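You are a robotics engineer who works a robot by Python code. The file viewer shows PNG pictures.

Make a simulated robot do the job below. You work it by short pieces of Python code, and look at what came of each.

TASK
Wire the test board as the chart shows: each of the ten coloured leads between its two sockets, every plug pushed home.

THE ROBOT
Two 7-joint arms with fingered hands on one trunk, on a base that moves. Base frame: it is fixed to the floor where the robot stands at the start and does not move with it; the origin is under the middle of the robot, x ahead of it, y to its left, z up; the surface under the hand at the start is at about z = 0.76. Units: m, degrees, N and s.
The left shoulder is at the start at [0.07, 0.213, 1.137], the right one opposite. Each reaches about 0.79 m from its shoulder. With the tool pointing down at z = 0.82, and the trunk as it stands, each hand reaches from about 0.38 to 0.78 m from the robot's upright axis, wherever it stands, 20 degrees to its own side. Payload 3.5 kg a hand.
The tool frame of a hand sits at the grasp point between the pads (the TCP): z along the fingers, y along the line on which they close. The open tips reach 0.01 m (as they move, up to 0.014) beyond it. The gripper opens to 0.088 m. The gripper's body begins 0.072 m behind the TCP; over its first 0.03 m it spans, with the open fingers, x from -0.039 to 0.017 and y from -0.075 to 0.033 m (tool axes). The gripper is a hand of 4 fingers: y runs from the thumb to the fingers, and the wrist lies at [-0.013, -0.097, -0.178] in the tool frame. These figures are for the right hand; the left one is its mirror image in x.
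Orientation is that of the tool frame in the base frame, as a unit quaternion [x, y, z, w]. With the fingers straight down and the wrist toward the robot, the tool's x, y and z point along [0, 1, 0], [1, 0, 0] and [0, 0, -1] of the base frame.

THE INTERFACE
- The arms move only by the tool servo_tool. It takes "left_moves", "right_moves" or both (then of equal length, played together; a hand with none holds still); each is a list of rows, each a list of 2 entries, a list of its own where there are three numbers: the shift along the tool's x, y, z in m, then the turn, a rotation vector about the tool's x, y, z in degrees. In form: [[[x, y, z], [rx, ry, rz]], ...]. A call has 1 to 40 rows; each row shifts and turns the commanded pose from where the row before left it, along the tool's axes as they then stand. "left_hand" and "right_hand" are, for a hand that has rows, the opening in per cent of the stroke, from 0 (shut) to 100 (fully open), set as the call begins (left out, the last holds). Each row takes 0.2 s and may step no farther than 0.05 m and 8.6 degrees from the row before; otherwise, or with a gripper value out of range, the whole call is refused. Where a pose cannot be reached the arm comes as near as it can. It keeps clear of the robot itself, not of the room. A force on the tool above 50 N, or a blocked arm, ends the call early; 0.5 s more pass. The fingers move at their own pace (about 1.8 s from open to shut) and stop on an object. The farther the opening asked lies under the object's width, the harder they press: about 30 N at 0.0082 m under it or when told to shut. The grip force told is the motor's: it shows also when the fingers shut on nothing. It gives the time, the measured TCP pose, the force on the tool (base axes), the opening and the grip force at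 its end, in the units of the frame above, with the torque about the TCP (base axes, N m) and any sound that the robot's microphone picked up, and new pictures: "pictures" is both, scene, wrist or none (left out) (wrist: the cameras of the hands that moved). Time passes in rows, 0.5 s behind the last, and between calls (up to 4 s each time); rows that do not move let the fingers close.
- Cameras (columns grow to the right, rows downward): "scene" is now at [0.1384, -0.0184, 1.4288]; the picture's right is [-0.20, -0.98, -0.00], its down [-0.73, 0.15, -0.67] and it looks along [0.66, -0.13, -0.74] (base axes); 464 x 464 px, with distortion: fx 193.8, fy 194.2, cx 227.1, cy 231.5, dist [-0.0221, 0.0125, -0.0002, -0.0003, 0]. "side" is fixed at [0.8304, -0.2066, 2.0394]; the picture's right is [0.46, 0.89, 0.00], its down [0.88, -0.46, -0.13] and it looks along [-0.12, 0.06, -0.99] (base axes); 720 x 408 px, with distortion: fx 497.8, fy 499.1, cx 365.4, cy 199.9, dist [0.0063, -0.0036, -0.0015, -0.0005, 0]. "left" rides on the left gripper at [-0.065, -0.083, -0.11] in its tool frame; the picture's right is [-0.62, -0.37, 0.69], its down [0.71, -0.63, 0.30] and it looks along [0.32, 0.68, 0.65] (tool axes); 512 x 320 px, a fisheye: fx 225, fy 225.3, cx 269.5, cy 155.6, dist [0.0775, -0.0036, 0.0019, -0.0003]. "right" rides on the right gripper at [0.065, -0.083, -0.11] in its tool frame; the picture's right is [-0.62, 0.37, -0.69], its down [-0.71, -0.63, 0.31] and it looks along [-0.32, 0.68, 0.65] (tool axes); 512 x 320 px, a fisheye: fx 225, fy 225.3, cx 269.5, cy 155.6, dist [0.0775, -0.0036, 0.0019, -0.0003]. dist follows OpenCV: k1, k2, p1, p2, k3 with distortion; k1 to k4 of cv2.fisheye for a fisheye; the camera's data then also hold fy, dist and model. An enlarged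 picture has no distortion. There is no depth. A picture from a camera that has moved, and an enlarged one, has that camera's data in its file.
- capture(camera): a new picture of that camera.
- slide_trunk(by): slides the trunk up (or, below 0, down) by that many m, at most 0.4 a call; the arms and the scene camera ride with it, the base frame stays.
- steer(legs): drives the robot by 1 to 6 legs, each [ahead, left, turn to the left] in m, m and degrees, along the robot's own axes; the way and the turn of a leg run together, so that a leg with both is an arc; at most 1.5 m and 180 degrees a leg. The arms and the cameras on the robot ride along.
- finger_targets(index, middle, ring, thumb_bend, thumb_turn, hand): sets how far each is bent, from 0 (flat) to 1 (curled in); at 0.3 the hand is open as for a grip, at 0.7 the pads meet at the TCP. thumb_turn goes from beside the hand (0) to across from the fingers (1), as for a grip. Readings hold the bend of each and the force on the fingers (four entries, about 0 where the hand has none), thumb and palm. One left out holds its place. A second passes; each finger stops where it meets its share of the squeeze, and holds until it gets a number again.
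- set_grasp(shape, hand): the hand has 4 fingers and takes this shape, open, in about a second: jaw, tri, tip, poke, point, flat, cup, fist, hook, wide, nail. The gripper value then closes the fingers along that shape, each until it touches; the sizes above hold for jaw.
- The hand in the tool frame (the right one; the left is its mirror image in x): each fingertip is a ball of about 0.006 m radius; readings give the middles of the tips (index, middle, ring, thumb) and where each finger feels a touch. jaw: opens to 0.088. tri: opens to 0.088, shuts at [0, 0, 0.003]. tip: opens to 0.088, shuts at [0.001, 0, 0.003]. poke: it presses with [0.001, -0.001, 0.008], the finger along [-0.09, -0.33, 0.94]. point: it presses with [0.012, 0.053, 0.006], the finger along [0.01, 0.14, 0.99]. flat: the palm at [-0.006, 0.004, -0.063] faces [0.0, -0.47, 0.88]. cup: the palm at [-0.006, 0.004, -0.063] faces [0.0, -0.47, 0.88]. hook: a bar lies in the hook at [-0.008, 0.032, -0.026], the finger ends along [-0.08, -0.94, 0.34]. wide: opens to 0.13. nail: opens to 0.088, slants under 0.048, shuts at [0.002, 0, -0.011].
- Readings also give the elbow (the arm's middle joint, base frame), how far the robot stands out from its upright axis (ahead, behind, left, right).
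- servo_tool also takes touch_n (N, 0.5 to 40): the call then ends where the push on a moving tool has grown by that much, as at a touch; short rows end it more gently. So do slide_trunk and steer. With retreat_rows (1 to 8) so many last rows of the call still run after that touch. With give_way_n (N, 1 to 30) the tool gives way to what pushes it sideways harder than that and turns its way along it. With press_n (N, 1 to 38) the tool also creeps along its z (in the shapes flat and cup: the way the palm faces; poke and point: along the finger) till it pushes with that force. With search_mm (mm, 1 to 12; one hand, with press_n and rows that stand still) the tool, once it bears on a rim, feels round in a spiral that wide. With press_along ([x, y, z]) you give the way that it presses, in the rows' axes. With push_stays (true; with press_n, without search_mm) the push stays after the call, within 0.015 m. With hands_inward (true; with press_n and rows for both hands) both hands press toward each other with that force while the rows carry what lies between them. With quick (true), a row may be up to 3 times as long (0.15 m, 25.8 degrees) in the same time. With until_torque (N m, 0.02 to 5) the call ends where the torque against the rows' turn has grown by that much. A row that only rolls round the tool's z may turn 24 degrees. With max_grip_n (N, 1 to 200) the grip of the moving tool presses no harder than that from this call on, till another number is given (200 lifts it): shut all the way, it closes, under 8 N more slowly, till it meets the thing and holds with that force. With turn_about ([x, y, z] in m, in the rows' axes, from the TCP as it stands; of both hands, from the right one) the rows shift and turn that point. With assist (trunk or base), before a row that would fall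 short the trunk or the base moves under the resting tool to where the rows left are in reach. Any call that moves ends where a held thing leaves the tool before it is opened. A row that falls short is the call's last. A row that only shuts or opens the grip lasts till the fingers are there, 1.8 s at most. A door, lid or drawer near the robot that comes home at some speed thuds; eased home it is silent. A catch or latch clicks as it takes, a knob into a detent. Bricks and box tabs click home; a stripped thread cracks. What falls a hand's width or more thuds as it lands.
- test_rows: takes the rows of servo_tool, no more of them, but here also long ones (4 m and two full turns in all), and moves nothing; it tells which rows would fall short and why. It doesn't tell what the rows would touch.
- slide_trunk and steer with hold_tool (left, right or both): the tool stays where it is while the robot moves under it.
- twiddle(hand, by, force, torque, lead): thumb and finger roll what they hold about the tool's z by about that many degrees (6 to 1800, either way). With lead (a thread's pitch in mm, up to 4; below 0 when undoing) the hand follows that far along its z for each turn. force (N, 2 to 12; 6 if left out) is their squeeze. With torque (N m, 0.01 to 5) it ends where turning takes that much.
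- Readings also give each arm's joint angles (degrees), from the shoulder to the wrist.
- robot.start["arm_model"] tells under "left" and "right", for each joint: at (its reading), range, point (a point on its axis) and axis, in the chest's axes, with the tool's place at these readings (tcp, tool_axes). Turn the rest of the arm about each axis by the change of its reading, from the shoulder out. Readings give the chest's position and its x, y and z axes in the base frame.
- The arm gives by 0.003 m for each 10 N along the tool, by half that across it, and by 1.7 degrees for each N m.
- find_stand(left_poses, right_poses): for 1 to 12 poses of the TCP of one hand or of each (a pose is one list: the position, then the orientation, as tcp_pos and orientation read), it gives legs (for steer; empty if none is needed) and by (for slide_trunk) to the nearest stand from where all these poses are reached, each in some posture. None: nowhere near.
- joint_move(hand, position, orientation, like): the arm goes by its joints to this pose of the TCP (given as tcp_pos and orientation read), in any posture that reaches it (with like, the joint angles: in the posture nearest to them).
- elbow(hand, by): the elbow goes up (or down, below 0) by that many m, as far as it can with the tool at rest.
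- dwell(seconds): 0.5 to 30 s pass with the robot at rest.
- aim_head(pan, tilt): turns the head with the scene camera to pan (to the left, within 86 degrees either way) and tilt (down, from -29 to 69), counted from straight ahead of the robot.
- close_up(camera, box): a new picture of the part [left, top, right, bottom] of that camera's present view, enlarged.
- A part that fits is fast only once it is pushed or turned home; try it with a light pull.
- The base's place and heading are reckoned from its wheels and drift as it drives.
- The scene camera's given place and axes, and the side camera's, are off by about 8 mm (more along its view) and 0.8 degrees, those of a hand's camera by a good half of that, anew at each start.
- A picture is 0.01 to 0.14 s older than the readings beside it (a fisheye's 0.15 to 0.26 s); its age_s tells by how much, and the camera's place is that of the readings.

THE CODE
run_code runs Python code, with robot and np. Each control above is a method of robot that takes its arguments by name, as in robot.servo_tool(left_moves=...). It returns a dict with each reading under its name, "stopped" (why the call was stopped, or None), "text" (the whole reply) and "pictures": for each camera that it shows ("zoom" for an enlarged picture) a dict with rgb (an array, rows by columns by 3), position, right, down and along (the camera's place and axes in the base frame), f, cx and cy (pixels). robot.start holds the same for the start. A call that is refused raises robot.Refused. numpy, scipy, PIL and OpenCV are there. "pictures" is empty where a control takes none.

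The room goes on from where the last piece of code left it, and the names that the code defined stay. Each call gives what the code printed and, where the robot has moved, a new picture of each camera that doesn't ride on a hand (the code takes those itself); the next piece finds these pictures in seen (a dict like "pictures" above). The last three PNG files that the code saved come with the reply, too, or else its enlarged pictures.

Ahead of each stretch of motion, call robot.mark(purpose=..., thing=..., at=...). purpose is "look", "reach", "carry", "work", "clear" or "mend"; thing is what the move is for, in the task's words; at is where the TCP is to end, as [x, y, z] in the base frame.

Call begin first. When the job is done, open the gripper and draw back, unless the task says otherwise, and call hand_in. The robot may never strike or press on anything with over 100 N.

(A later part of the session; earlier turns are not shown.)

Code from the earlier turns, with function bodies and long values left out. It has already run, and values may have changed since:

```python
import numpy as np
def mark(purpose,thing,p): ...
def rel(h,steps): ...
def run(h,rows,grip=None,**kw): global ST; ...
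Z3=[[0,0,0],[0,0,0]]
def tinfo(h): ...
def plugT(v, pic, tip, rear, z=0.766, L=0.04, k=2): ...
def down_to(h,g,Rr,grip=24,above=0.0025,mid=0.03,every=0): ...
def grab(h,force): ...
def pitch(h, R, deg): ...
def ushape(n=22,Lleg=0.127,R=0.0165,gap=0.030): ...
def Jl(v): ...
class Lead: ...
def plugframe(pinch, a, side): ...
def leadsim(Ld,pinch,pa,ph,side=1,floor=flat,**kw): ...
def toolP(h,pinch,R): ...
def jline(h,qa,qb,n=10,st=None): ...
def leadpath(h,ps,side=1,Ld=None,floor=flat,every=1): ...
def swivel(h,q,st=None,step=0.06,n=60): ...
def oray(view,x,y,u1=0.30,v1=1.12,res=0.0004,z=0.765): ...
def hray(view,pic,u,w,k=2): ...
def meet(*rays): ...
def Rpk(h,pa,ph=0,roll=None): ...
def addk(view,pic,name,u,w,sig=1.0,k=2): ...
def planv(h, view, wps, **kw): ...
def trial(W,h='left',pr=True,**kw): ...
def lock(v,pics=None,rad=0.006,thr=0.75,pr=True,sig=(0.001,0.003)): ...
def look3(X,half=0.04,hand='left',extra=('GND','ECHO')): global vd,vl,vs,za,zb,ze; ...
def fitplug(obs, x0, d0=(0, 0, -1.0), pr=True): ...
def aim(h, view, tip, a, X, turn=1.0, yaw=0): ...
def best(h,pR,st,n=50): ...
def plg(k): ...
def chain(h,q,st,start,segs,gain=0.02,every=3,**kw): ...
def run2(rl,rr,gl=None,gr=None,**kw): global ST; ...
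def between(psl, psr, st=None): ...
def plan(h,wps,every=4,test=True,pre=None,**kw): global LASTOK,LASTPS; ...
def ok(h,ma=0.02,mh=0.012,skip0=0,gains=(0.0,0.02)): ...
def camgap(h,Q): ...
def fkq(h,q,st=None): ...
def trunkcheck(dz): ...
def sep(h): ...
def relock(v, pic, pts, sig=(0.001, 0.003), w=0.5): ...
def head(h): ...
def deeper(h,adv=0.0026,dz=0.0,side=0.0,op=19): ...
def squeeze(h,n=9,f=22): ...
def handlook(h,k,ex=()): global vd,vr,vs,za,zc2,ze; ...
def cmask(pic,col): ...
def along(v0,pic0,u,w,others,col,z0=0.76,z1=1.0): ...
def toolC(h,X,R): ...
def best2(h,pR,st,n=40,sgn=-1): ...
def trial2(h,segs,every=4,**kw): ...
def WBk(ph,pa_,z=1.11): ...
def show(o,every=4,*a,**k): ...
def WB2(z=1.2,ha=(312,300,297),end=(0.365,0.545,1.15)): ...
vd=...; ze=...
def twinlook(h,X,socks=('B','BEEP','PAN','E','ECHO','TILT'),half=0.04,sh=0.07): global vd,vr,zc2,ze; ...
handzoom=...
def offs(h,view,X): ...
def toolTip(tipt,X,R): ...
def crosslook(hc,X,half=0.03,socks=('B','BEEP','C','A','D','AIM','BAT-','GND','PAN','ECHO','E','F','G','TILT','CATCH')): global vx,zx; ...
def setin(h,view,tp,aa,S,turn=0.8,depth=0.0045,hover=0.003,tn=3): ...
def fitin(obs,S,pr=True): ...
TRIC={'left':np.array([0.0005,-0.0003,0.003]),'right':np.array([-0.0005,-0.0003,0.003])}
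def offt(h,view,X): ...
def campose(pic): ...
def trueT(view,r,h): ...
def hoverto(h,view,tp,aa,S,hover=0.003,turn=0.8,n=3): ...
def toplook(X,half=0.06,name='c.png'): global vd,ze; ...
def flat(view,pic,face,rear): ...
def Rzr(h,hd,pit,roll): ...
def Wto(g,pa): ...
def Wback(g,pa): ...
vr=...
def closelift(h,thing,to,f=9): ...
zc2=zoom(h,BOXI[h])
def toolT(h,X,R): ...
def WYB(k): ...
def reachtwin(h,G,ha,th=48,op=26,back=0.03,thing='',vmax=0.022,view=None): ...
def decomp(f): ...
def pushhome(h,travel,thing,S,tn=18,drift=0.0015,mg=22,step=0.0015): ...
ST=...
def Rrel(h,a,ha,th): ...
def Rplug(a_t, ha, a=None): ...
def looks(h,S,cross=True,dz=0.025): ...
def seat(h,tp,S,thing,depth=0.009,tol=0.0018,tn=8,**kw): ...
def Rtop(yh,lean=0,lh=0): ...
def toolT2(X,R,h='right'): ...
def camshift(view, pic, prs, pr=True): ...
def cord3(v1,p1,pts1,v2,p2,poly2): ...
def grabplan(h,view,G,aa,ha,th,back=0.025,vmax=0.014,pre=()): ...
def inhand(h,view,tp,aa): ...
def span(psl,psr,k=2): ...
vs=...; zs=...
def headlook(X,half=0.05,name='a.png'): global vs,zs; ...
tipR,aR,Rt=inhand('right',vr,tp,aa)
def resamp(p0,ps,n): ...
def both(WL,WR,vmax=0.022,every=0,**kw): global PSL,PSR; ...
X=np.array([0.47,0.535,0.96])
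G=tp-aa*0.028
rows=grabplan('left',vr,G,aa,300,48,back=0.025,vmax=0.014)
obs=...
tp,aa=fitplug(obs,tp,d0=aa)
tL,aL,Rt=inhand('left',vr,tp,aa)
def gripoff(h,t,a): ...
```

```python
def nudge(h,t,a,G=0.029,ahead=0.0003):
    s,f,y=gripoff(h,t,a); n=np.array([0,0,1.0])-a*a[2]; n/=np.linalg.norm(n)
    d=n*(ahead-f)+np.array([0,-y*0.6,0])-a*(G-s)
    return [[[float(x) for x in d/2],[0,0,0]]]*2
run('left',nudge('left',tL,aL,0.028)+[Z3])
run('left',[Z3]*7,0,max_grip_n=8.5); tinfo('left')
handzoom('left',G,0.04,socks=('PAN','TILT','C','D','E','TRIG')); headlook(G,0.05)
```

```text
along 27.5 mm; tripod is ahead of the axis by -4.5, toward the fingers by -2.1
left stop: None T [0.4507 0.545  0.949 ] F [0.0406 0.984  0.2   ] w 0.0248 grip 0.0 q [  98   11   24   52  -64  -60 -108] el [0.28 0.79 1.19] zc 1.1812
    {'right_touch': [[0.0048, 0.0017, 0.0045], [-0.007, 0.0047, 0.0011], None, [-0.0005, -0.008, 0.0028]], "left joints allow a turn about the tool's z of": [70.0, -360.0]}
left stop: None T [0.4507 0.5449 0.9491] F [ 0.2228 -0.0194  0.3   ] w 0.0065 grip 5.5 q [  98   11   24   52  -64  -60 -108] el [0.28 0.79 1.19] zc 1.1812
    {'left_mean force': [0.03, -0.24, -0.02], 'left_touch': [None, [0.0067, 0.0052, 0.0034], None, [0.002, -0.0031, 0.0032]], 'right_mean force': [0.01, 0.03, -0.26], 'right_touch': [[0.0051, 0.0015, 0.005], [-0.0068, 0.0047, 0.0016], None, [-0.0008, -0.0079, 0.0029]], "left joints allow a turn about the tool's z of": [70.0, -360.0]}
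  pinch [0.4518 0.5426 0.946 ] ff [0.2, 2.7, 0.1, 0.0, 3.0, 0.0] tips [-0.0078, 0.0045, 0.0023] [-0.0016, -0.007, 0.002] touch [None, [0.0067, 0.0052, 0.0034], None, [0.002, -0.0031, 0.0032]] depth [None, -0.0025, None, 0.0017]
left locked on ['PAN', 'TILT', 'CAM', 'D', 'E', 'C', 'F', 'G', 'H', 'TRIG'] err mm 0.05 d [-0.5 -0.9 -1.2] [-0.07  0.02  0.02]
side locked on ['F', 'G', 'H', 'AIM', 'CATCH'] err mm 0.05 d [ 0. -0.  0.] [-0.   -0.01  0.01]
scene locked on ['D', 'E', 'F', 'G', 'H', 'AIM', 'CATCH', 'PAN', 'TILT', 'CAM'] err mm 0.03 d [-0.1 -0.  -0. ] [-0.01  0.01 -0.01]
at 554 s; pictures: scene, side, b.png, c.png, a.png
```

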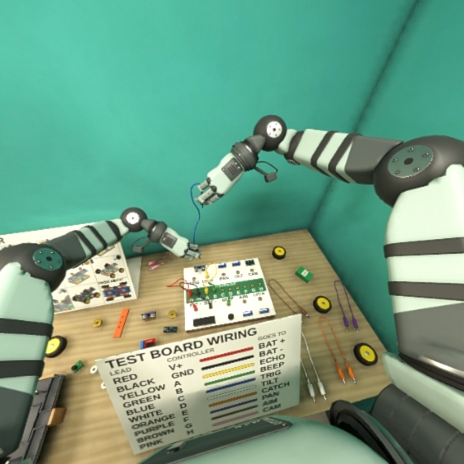

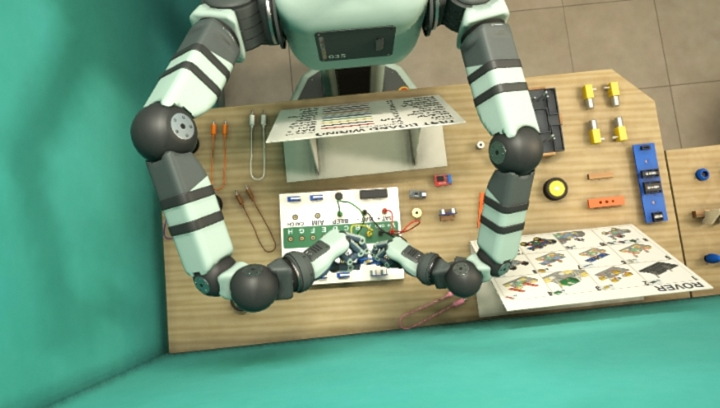

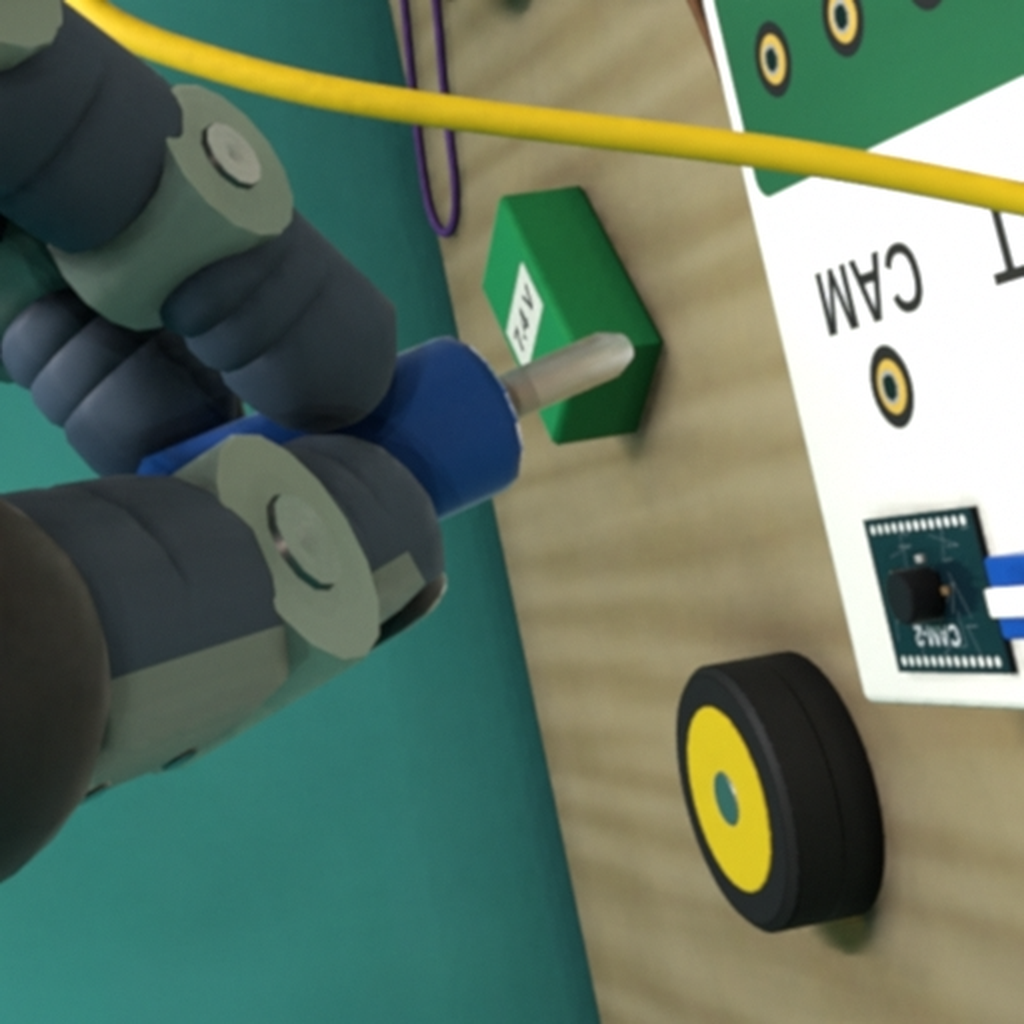

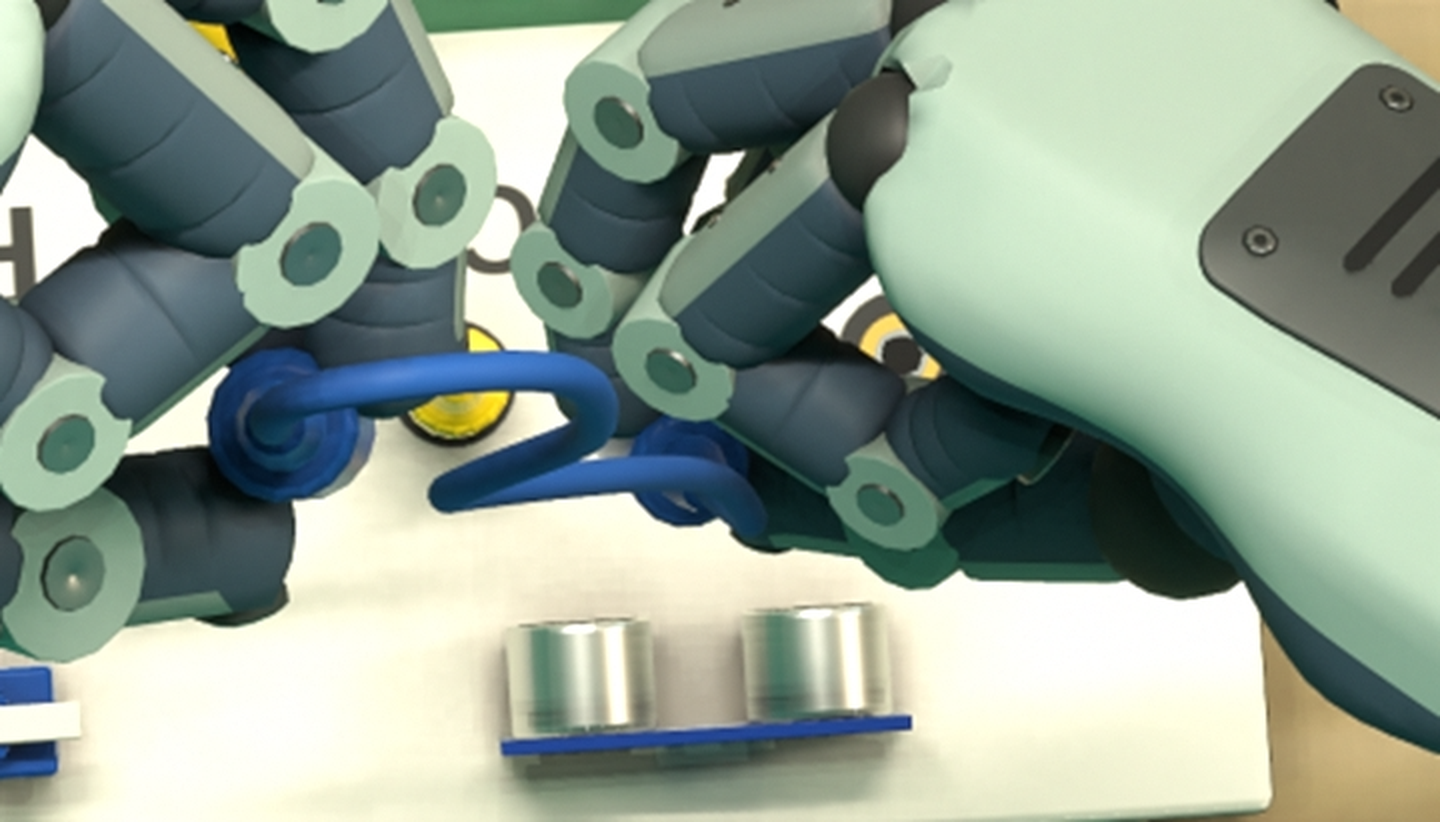

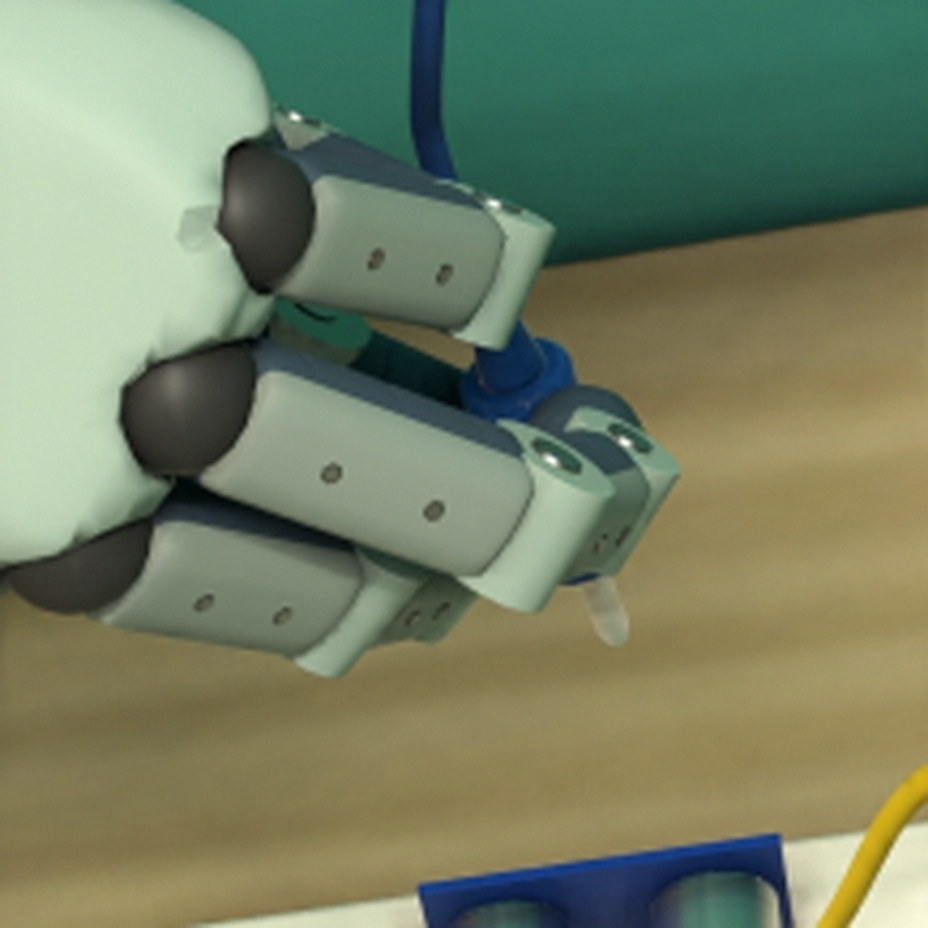

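```python
obs=[(vs,zs,'rear',518,380),(vs,zs,'tip',617,640),(vd,ze,'rear',690,470),
 (vr,zc2,'tip',633,347),(vr,zc2,'face',488,402)]
tp,aa=fitplug(obs,tp,d0=aa)
tL,aL,Rt=inhand('left',vr,tp,aa); gripoff('left',tL,aL)
print(ST['left_finger forces'], [k for k in ST.keys()])
for c in ST['left_fingertips'] if 'left_fingertips' in ST else []:
    d=np.array(c)-tL; print(c,'along',round(-1000*d@aL,1),'perp',np.round(1000*(d-aL*(d@aL)),1),round(1000*np.linalg.norm(d-aL*(d@aL)),1))
handzoom('left',G,0.04,socks=('PAN','TILT','C','D','E','TRIG')); vl,zl=vr,zc2
crosslook('right',G,0.04)
```

```text
plug tip [0.4466 0.5336 0.9186] dir [-0.237 -0.151 -0.96 ] tilt 16.3 heading -148 max res mm 0.49
in tool [-0.0145  0.0035  0.0289] [-0.6253  0.1199  0.7711] th 39.5
along 29.8 mm; tripod is ahead of the axis by -4.6, toward the fingers by -0.3
[0.2, 2.7, 0.1, 0.0, 3.0, 0.0] ['stopped', 'text', 'time_s', 'left_tcp_pos', 'left_orientation', 'left_contact_force', 'left_mean force', 'left_torque', 'left_grip_width', 'left_finger_force', 'left_shape', 'left_bend', 'left_finger forces', 'left_fingertips', 'left_touch', 'left_joint angles', 'left_elbow', 'right_tcp_pos', 'right_orientation', 'right_contact_force', 'right_mean force', 'right_torque', 'right_grip_width', 'right_finger_force', 'right_shape', 'right_bend', 'right_finger forces', 'right_fingertips', 'right_touch', 'right_joint angles', 'right_elbow', "left joints allow a turn about the tool's z of", 'trunk travel left (down, up)', 'robot x, y, heading', 'stands out', 'chest position', 'chest axes', 'head pan, tilt', 'pictures']
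[-0.0078, 0.0045, 0.0023] along 24.5 perp [-8.7  3.9 -7.6] 12.2
[0.0078, 0.0103, 0.0026] along 33.4 perp [ 1.4 10.8 -0.5] 10.9
[0.0211, -0.0052, -0.0529] along 86.3 perp [-18.4   1.6 -15.2] 23.9
[-0.0016, -0.007, 0.002] along 30.0 perp [-5.9 -7.  -3.7] 9.8
left locked on ['PAN', 'TILT', 'CAM', 'D', 'E', 'C', 'F', 'G', 'H', 'TRIG'] err mm 0.05 d [-0.5 -0.9 -1.2] [-0.07  0.02  0.02]
side locked on ['F', 'G', 'H', 'AIM', 'CATCH'] err mm 0.05 d [ 0. -0.  0.] [-0.   -0.01  0.01]
right locked on ['C', 'D'] err mm 0.20 d [0.5 0.4 0.1] [ 0.09 -0.11 -0.04]
at 554 s; pictures: b.png, c.png, a.png
```

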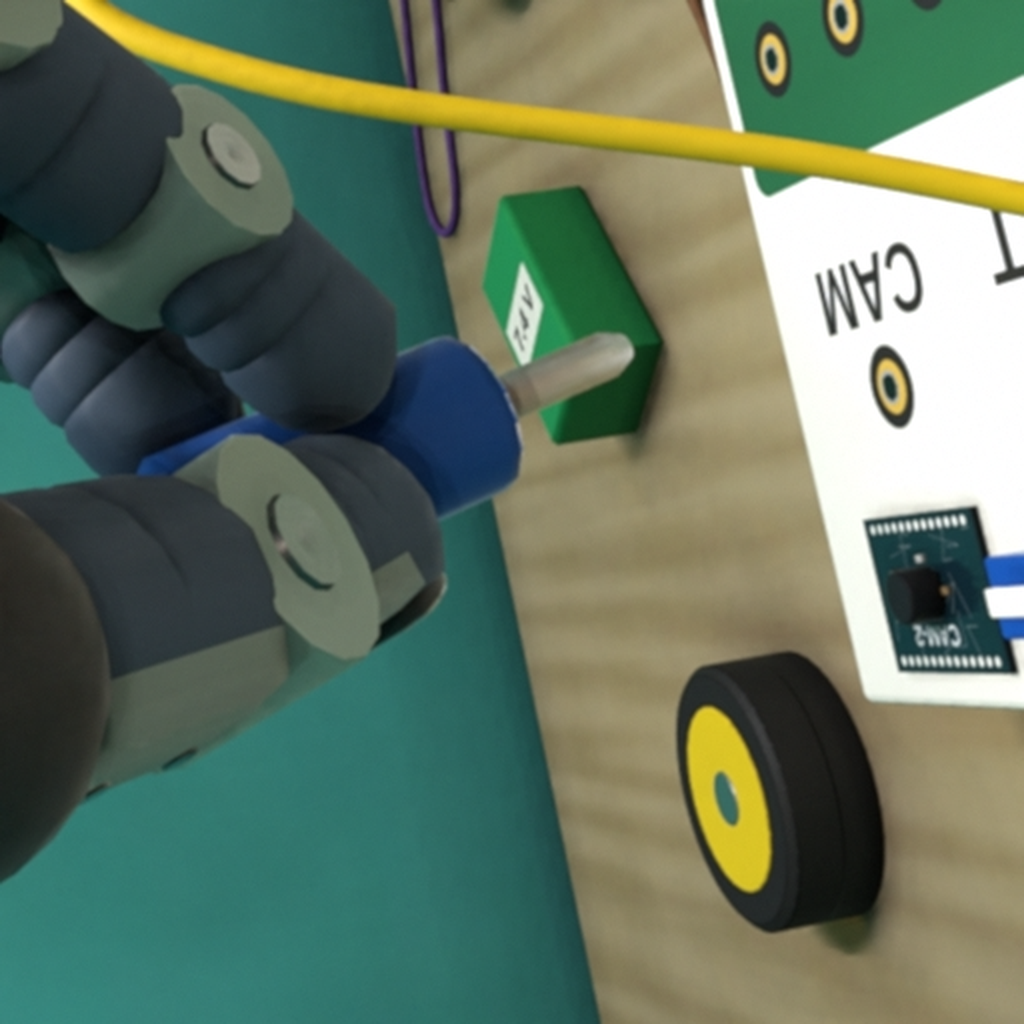

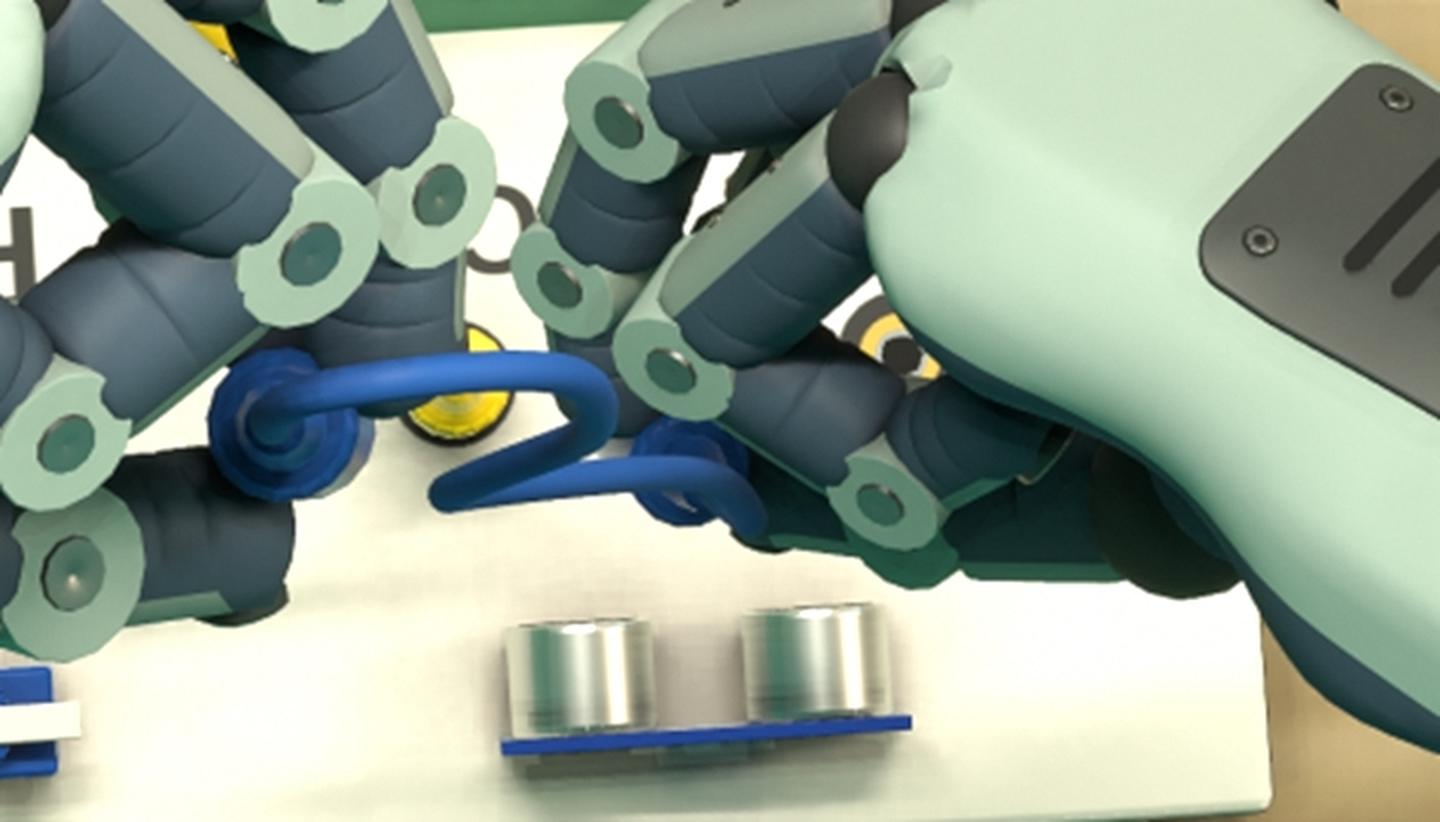

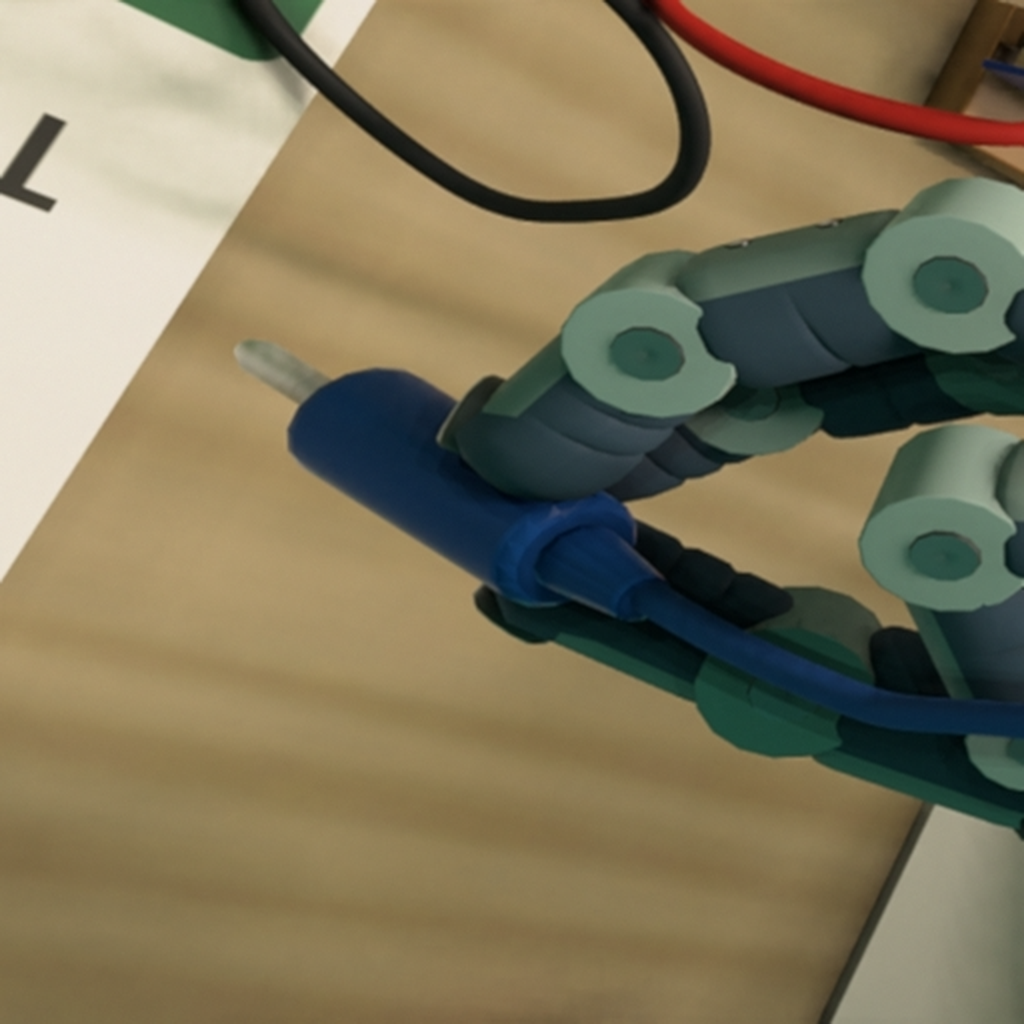

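```python
mark('mend','blue plug',G)
run('left',[Z3]*4,26); print(ST['stopped'])
```

```text
left stop: None T [0.4507 0.5449 0.9491] F [-0.5772 -0.4436 -0.1   ] w 0.0218 grip 0.0 q [  98   11   24   52  -64  -60 -108] el [0.28 0.79 1.19] zc 1.1812
    {'left_mean force': [-0.1, -0.1, -0.06], 'right_mean force': [0.08, 0.08, -0.06], 'right_touch': [[0.0047, 0.0014, 0.005], [-0.0066, 0.0039, 0.0006], None, [-0.002, -0.0079, 0.004]], "left joints allow a turn about the tool's z of": [70.0, -360.0]}
None
at 556 s; pictures: scene, side
```

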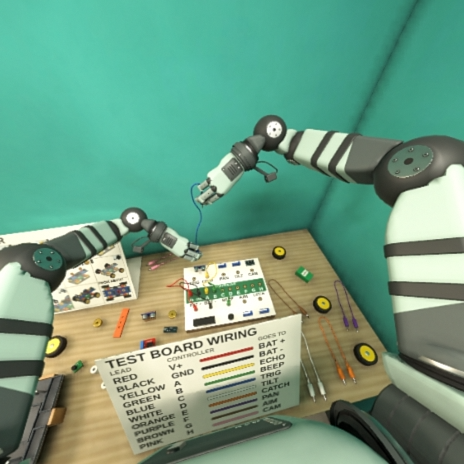

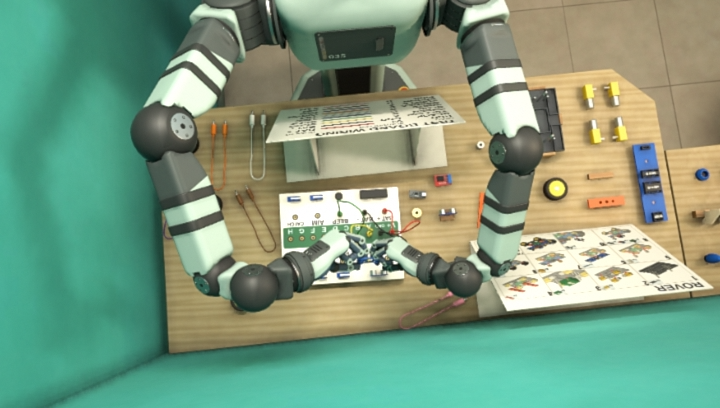

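```python
handzoom('left',G,0.04,socks=('PAN','TILT','C','D','E','TRIG')); crosslook('right',G,0.04)
```

```text
left locked on ['PAN', 'TILT', 'CAM', 'E', 'C', 'D', 'F', 'G', 'H', 'TRIG'] err mm 0.05 d [-0.5 -0.9 -1.2] [-0.07  0.02  0.01]
side locked on ['F', 'G', 'H', 'AIM', 'CATCH'] err mm 0.05 d [ 0. -0.  0.] [-0.   -0.01  0.01]
right locked on ['C', 'D'] err mm 0.20 d [0.5 0.4 0.1] [ 0.09 -0.11 -0.04]
at 556 s; pictures: b.png, c.png, a.png
```

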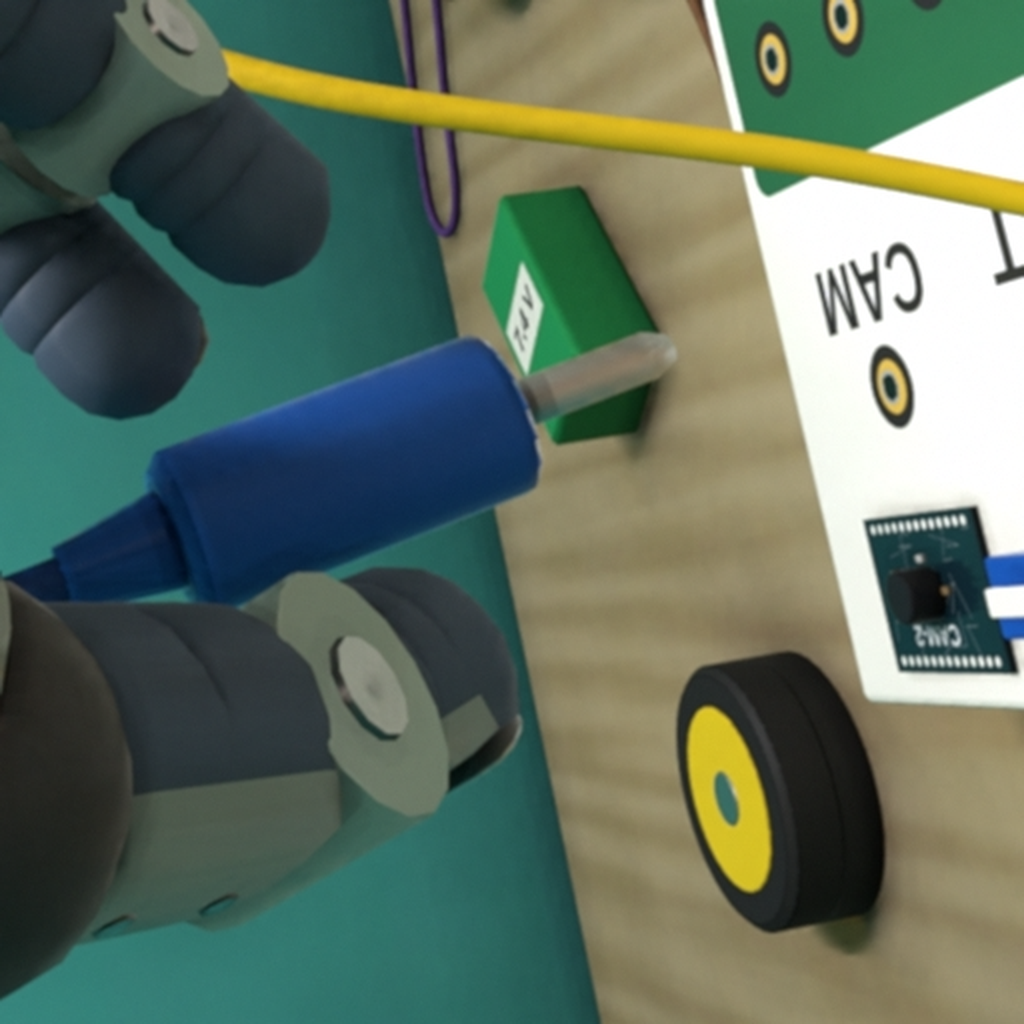

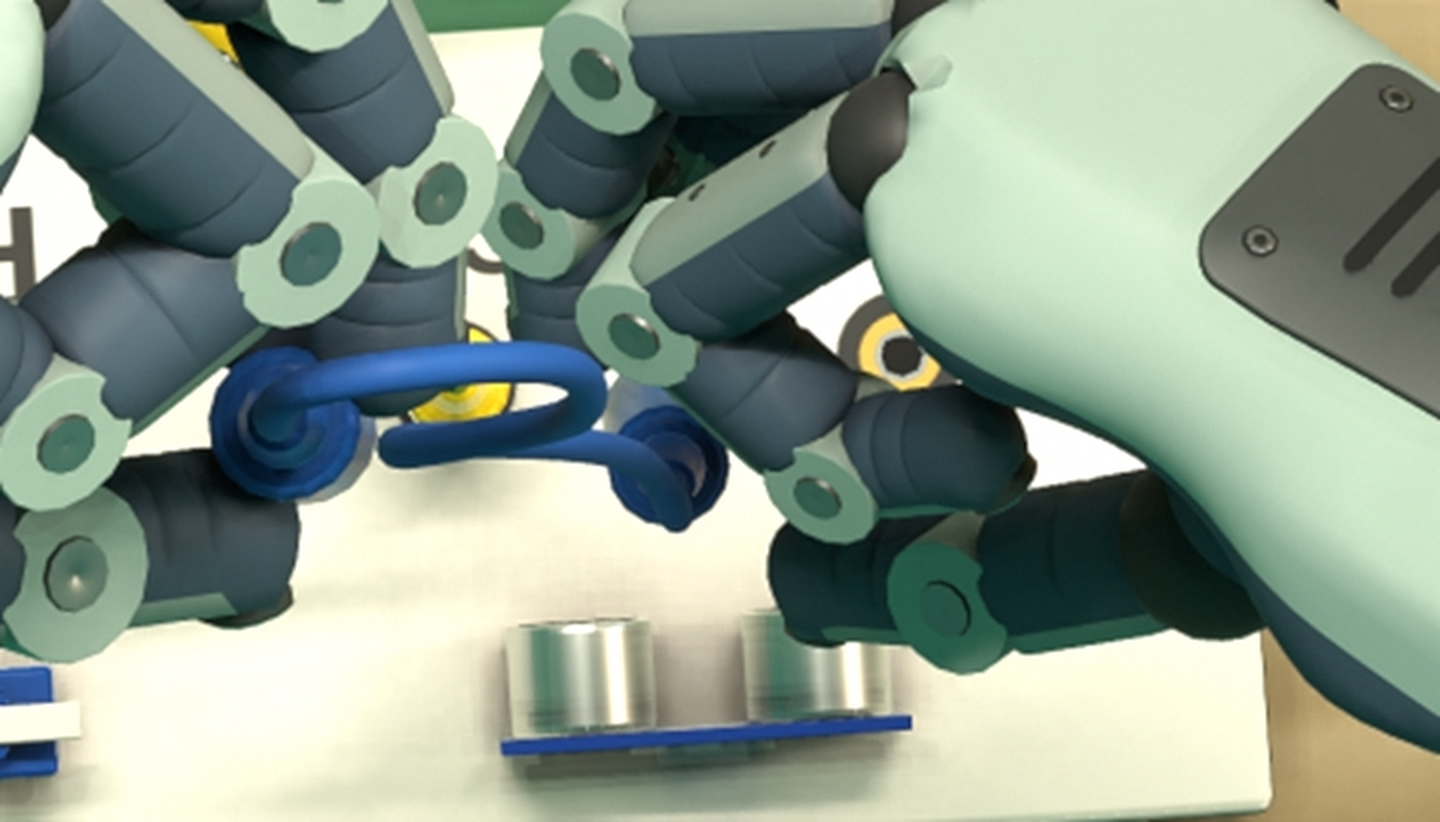

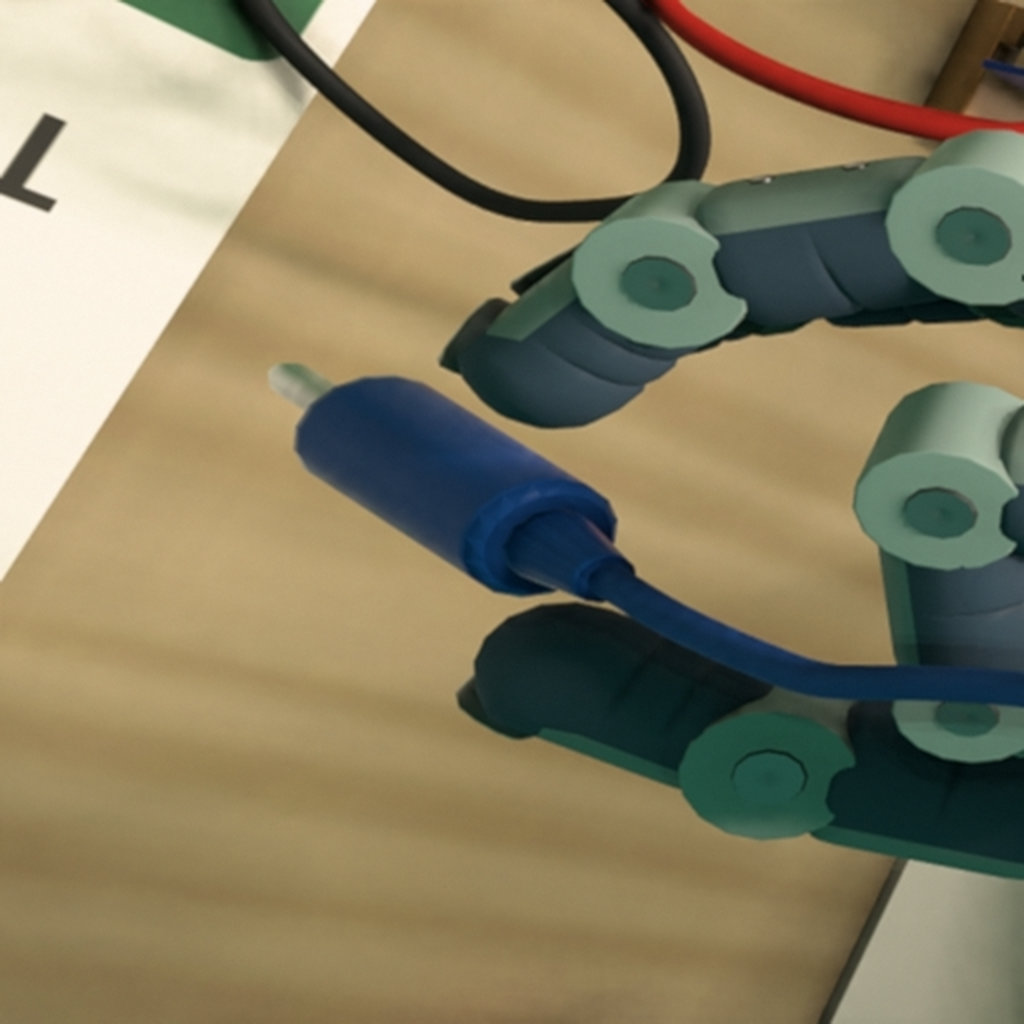

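```python
obs=[(vd,ze,'rear',669,463),(vd,ze,'face',660,420),
 (vr,zc2,'tip',676,351),(vr,zc2,'face',505,411),(vr,zc2,'rear',184,535),(vr,zc2,'boot',63,580),
 (vx,zx,'tip',272,374),(vx,zx,'face',366,427),(vx,zx,'rear',539,536),(vx,zx,'boot',610,580)]
tp,aa=fitplug(obs,tp,d0=aa)
tL,aL,Rt=inhand('left',vr,tp,aa); gripoff('left',tL,aL)
for c in ST['left_fingertips']:
    d=np.array(c)-tL; print(c,'along',round(-1000*d@aL,1),'perp',np.round(1000*(d-aL*(d@aL)),1),round(1000*np.linalg.norm(d-aL*(d@aL)),1))
```

```text
plug tip [0.4476 0.5376 0.9175] dir [-0.19   0.007 -0.982] tilt 11.0 heading 178 max res mm 0.75
in tool [-0.017   0.0008  0.0272] [-0.7122 -0.0019  0.702 ] th 45.4
along 29.5 mm; tripod is ahead of the axis by -5.0, toward the fingers by -1.2
[-0.0071, 0.0169, 0.0033] along 23.9 perp [-7.1 16.  -7.2] 18.9
[0.0077, 0.0178, 0.0032] along 34.5 perp [ 0.1 16.9  0.2] 16.9
[0.0208, -0.0065, -0.0478] along 79.6 perp [-18.9  -7.5 -19.2] 27.9
[0.0001, -0.0181, 0.0033] along 28.9 perp [ -3.5 -19.   -3.6] 19.7
at 556 s; pictures: none, as the robot has not moved
```

```python
def nudge(h,t,a,G=0.029,ahead=0.0015,yy=-0.0012):
    s,f,y=gripoff(h,t,a); n=np.array([0,0,1.0])-a*a[2]; n/=np.linalg.norm(n)
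    d=n*(ahead-f)+np.array([0,yy-y,0])-a*(G-s)
    return [[[float(x) for x in d/2],[0,0,0]]]*2
run('left',nudge('left',tL,aL,0.028,0.002)+[Z3]*2)
G=tp-aa*0.028
handzoom('left',G,0.04,socks=('PAN','TILT','C','D','E','TRIG')); crosslook('right',G,0.04)
```

```text
along 29.5 mm; tripod is ahead of the axis by -5.0, toward the fingers by -1.2
left stop: None T [0.4533 0.539  0.9494] F [ 0.0368 -0.093   0.7   ] w 0.0218 grip 0.0 q [  96   10   25   50  -63  -61 -108] el [0.27 0.79 1.19] zc 1.1812
    {'left_mean force': [-0.09, 0.17, 0.0], 'right_mean force': [0.11, -0.08, -0.34], 'right_touch': [[0.0053, 0.0019, 0.0045], [-0.0072, 0.0036, 0.0012], None, [-0.002, -0.008, 0.0031]], "left joints allow a turn about the tool's z of": [70.0, -360.0]}
left locked on ['PAN', 'TILT', 'CAM', 'C', 'D', 'E', 'F', 'G', 'H', 'TRIG'] err mm 0.02 d [-1.5 -1.1 -0.6] [-0.06  0.04 -0.02]
side locked on ['F', 'G', 'H', 'AIM', 'CATCH'] err mm 0.05 d [ 0. -0.  0.] [-0.   -0.01  0.01]
right locked on ['C', 'D'] err mm 0.20 d [0.5 0.4 0.1] [ 0.08 -0.11 -0.04]
at 557 s; pictures: scene, side, b.png, c.png, a.png
```

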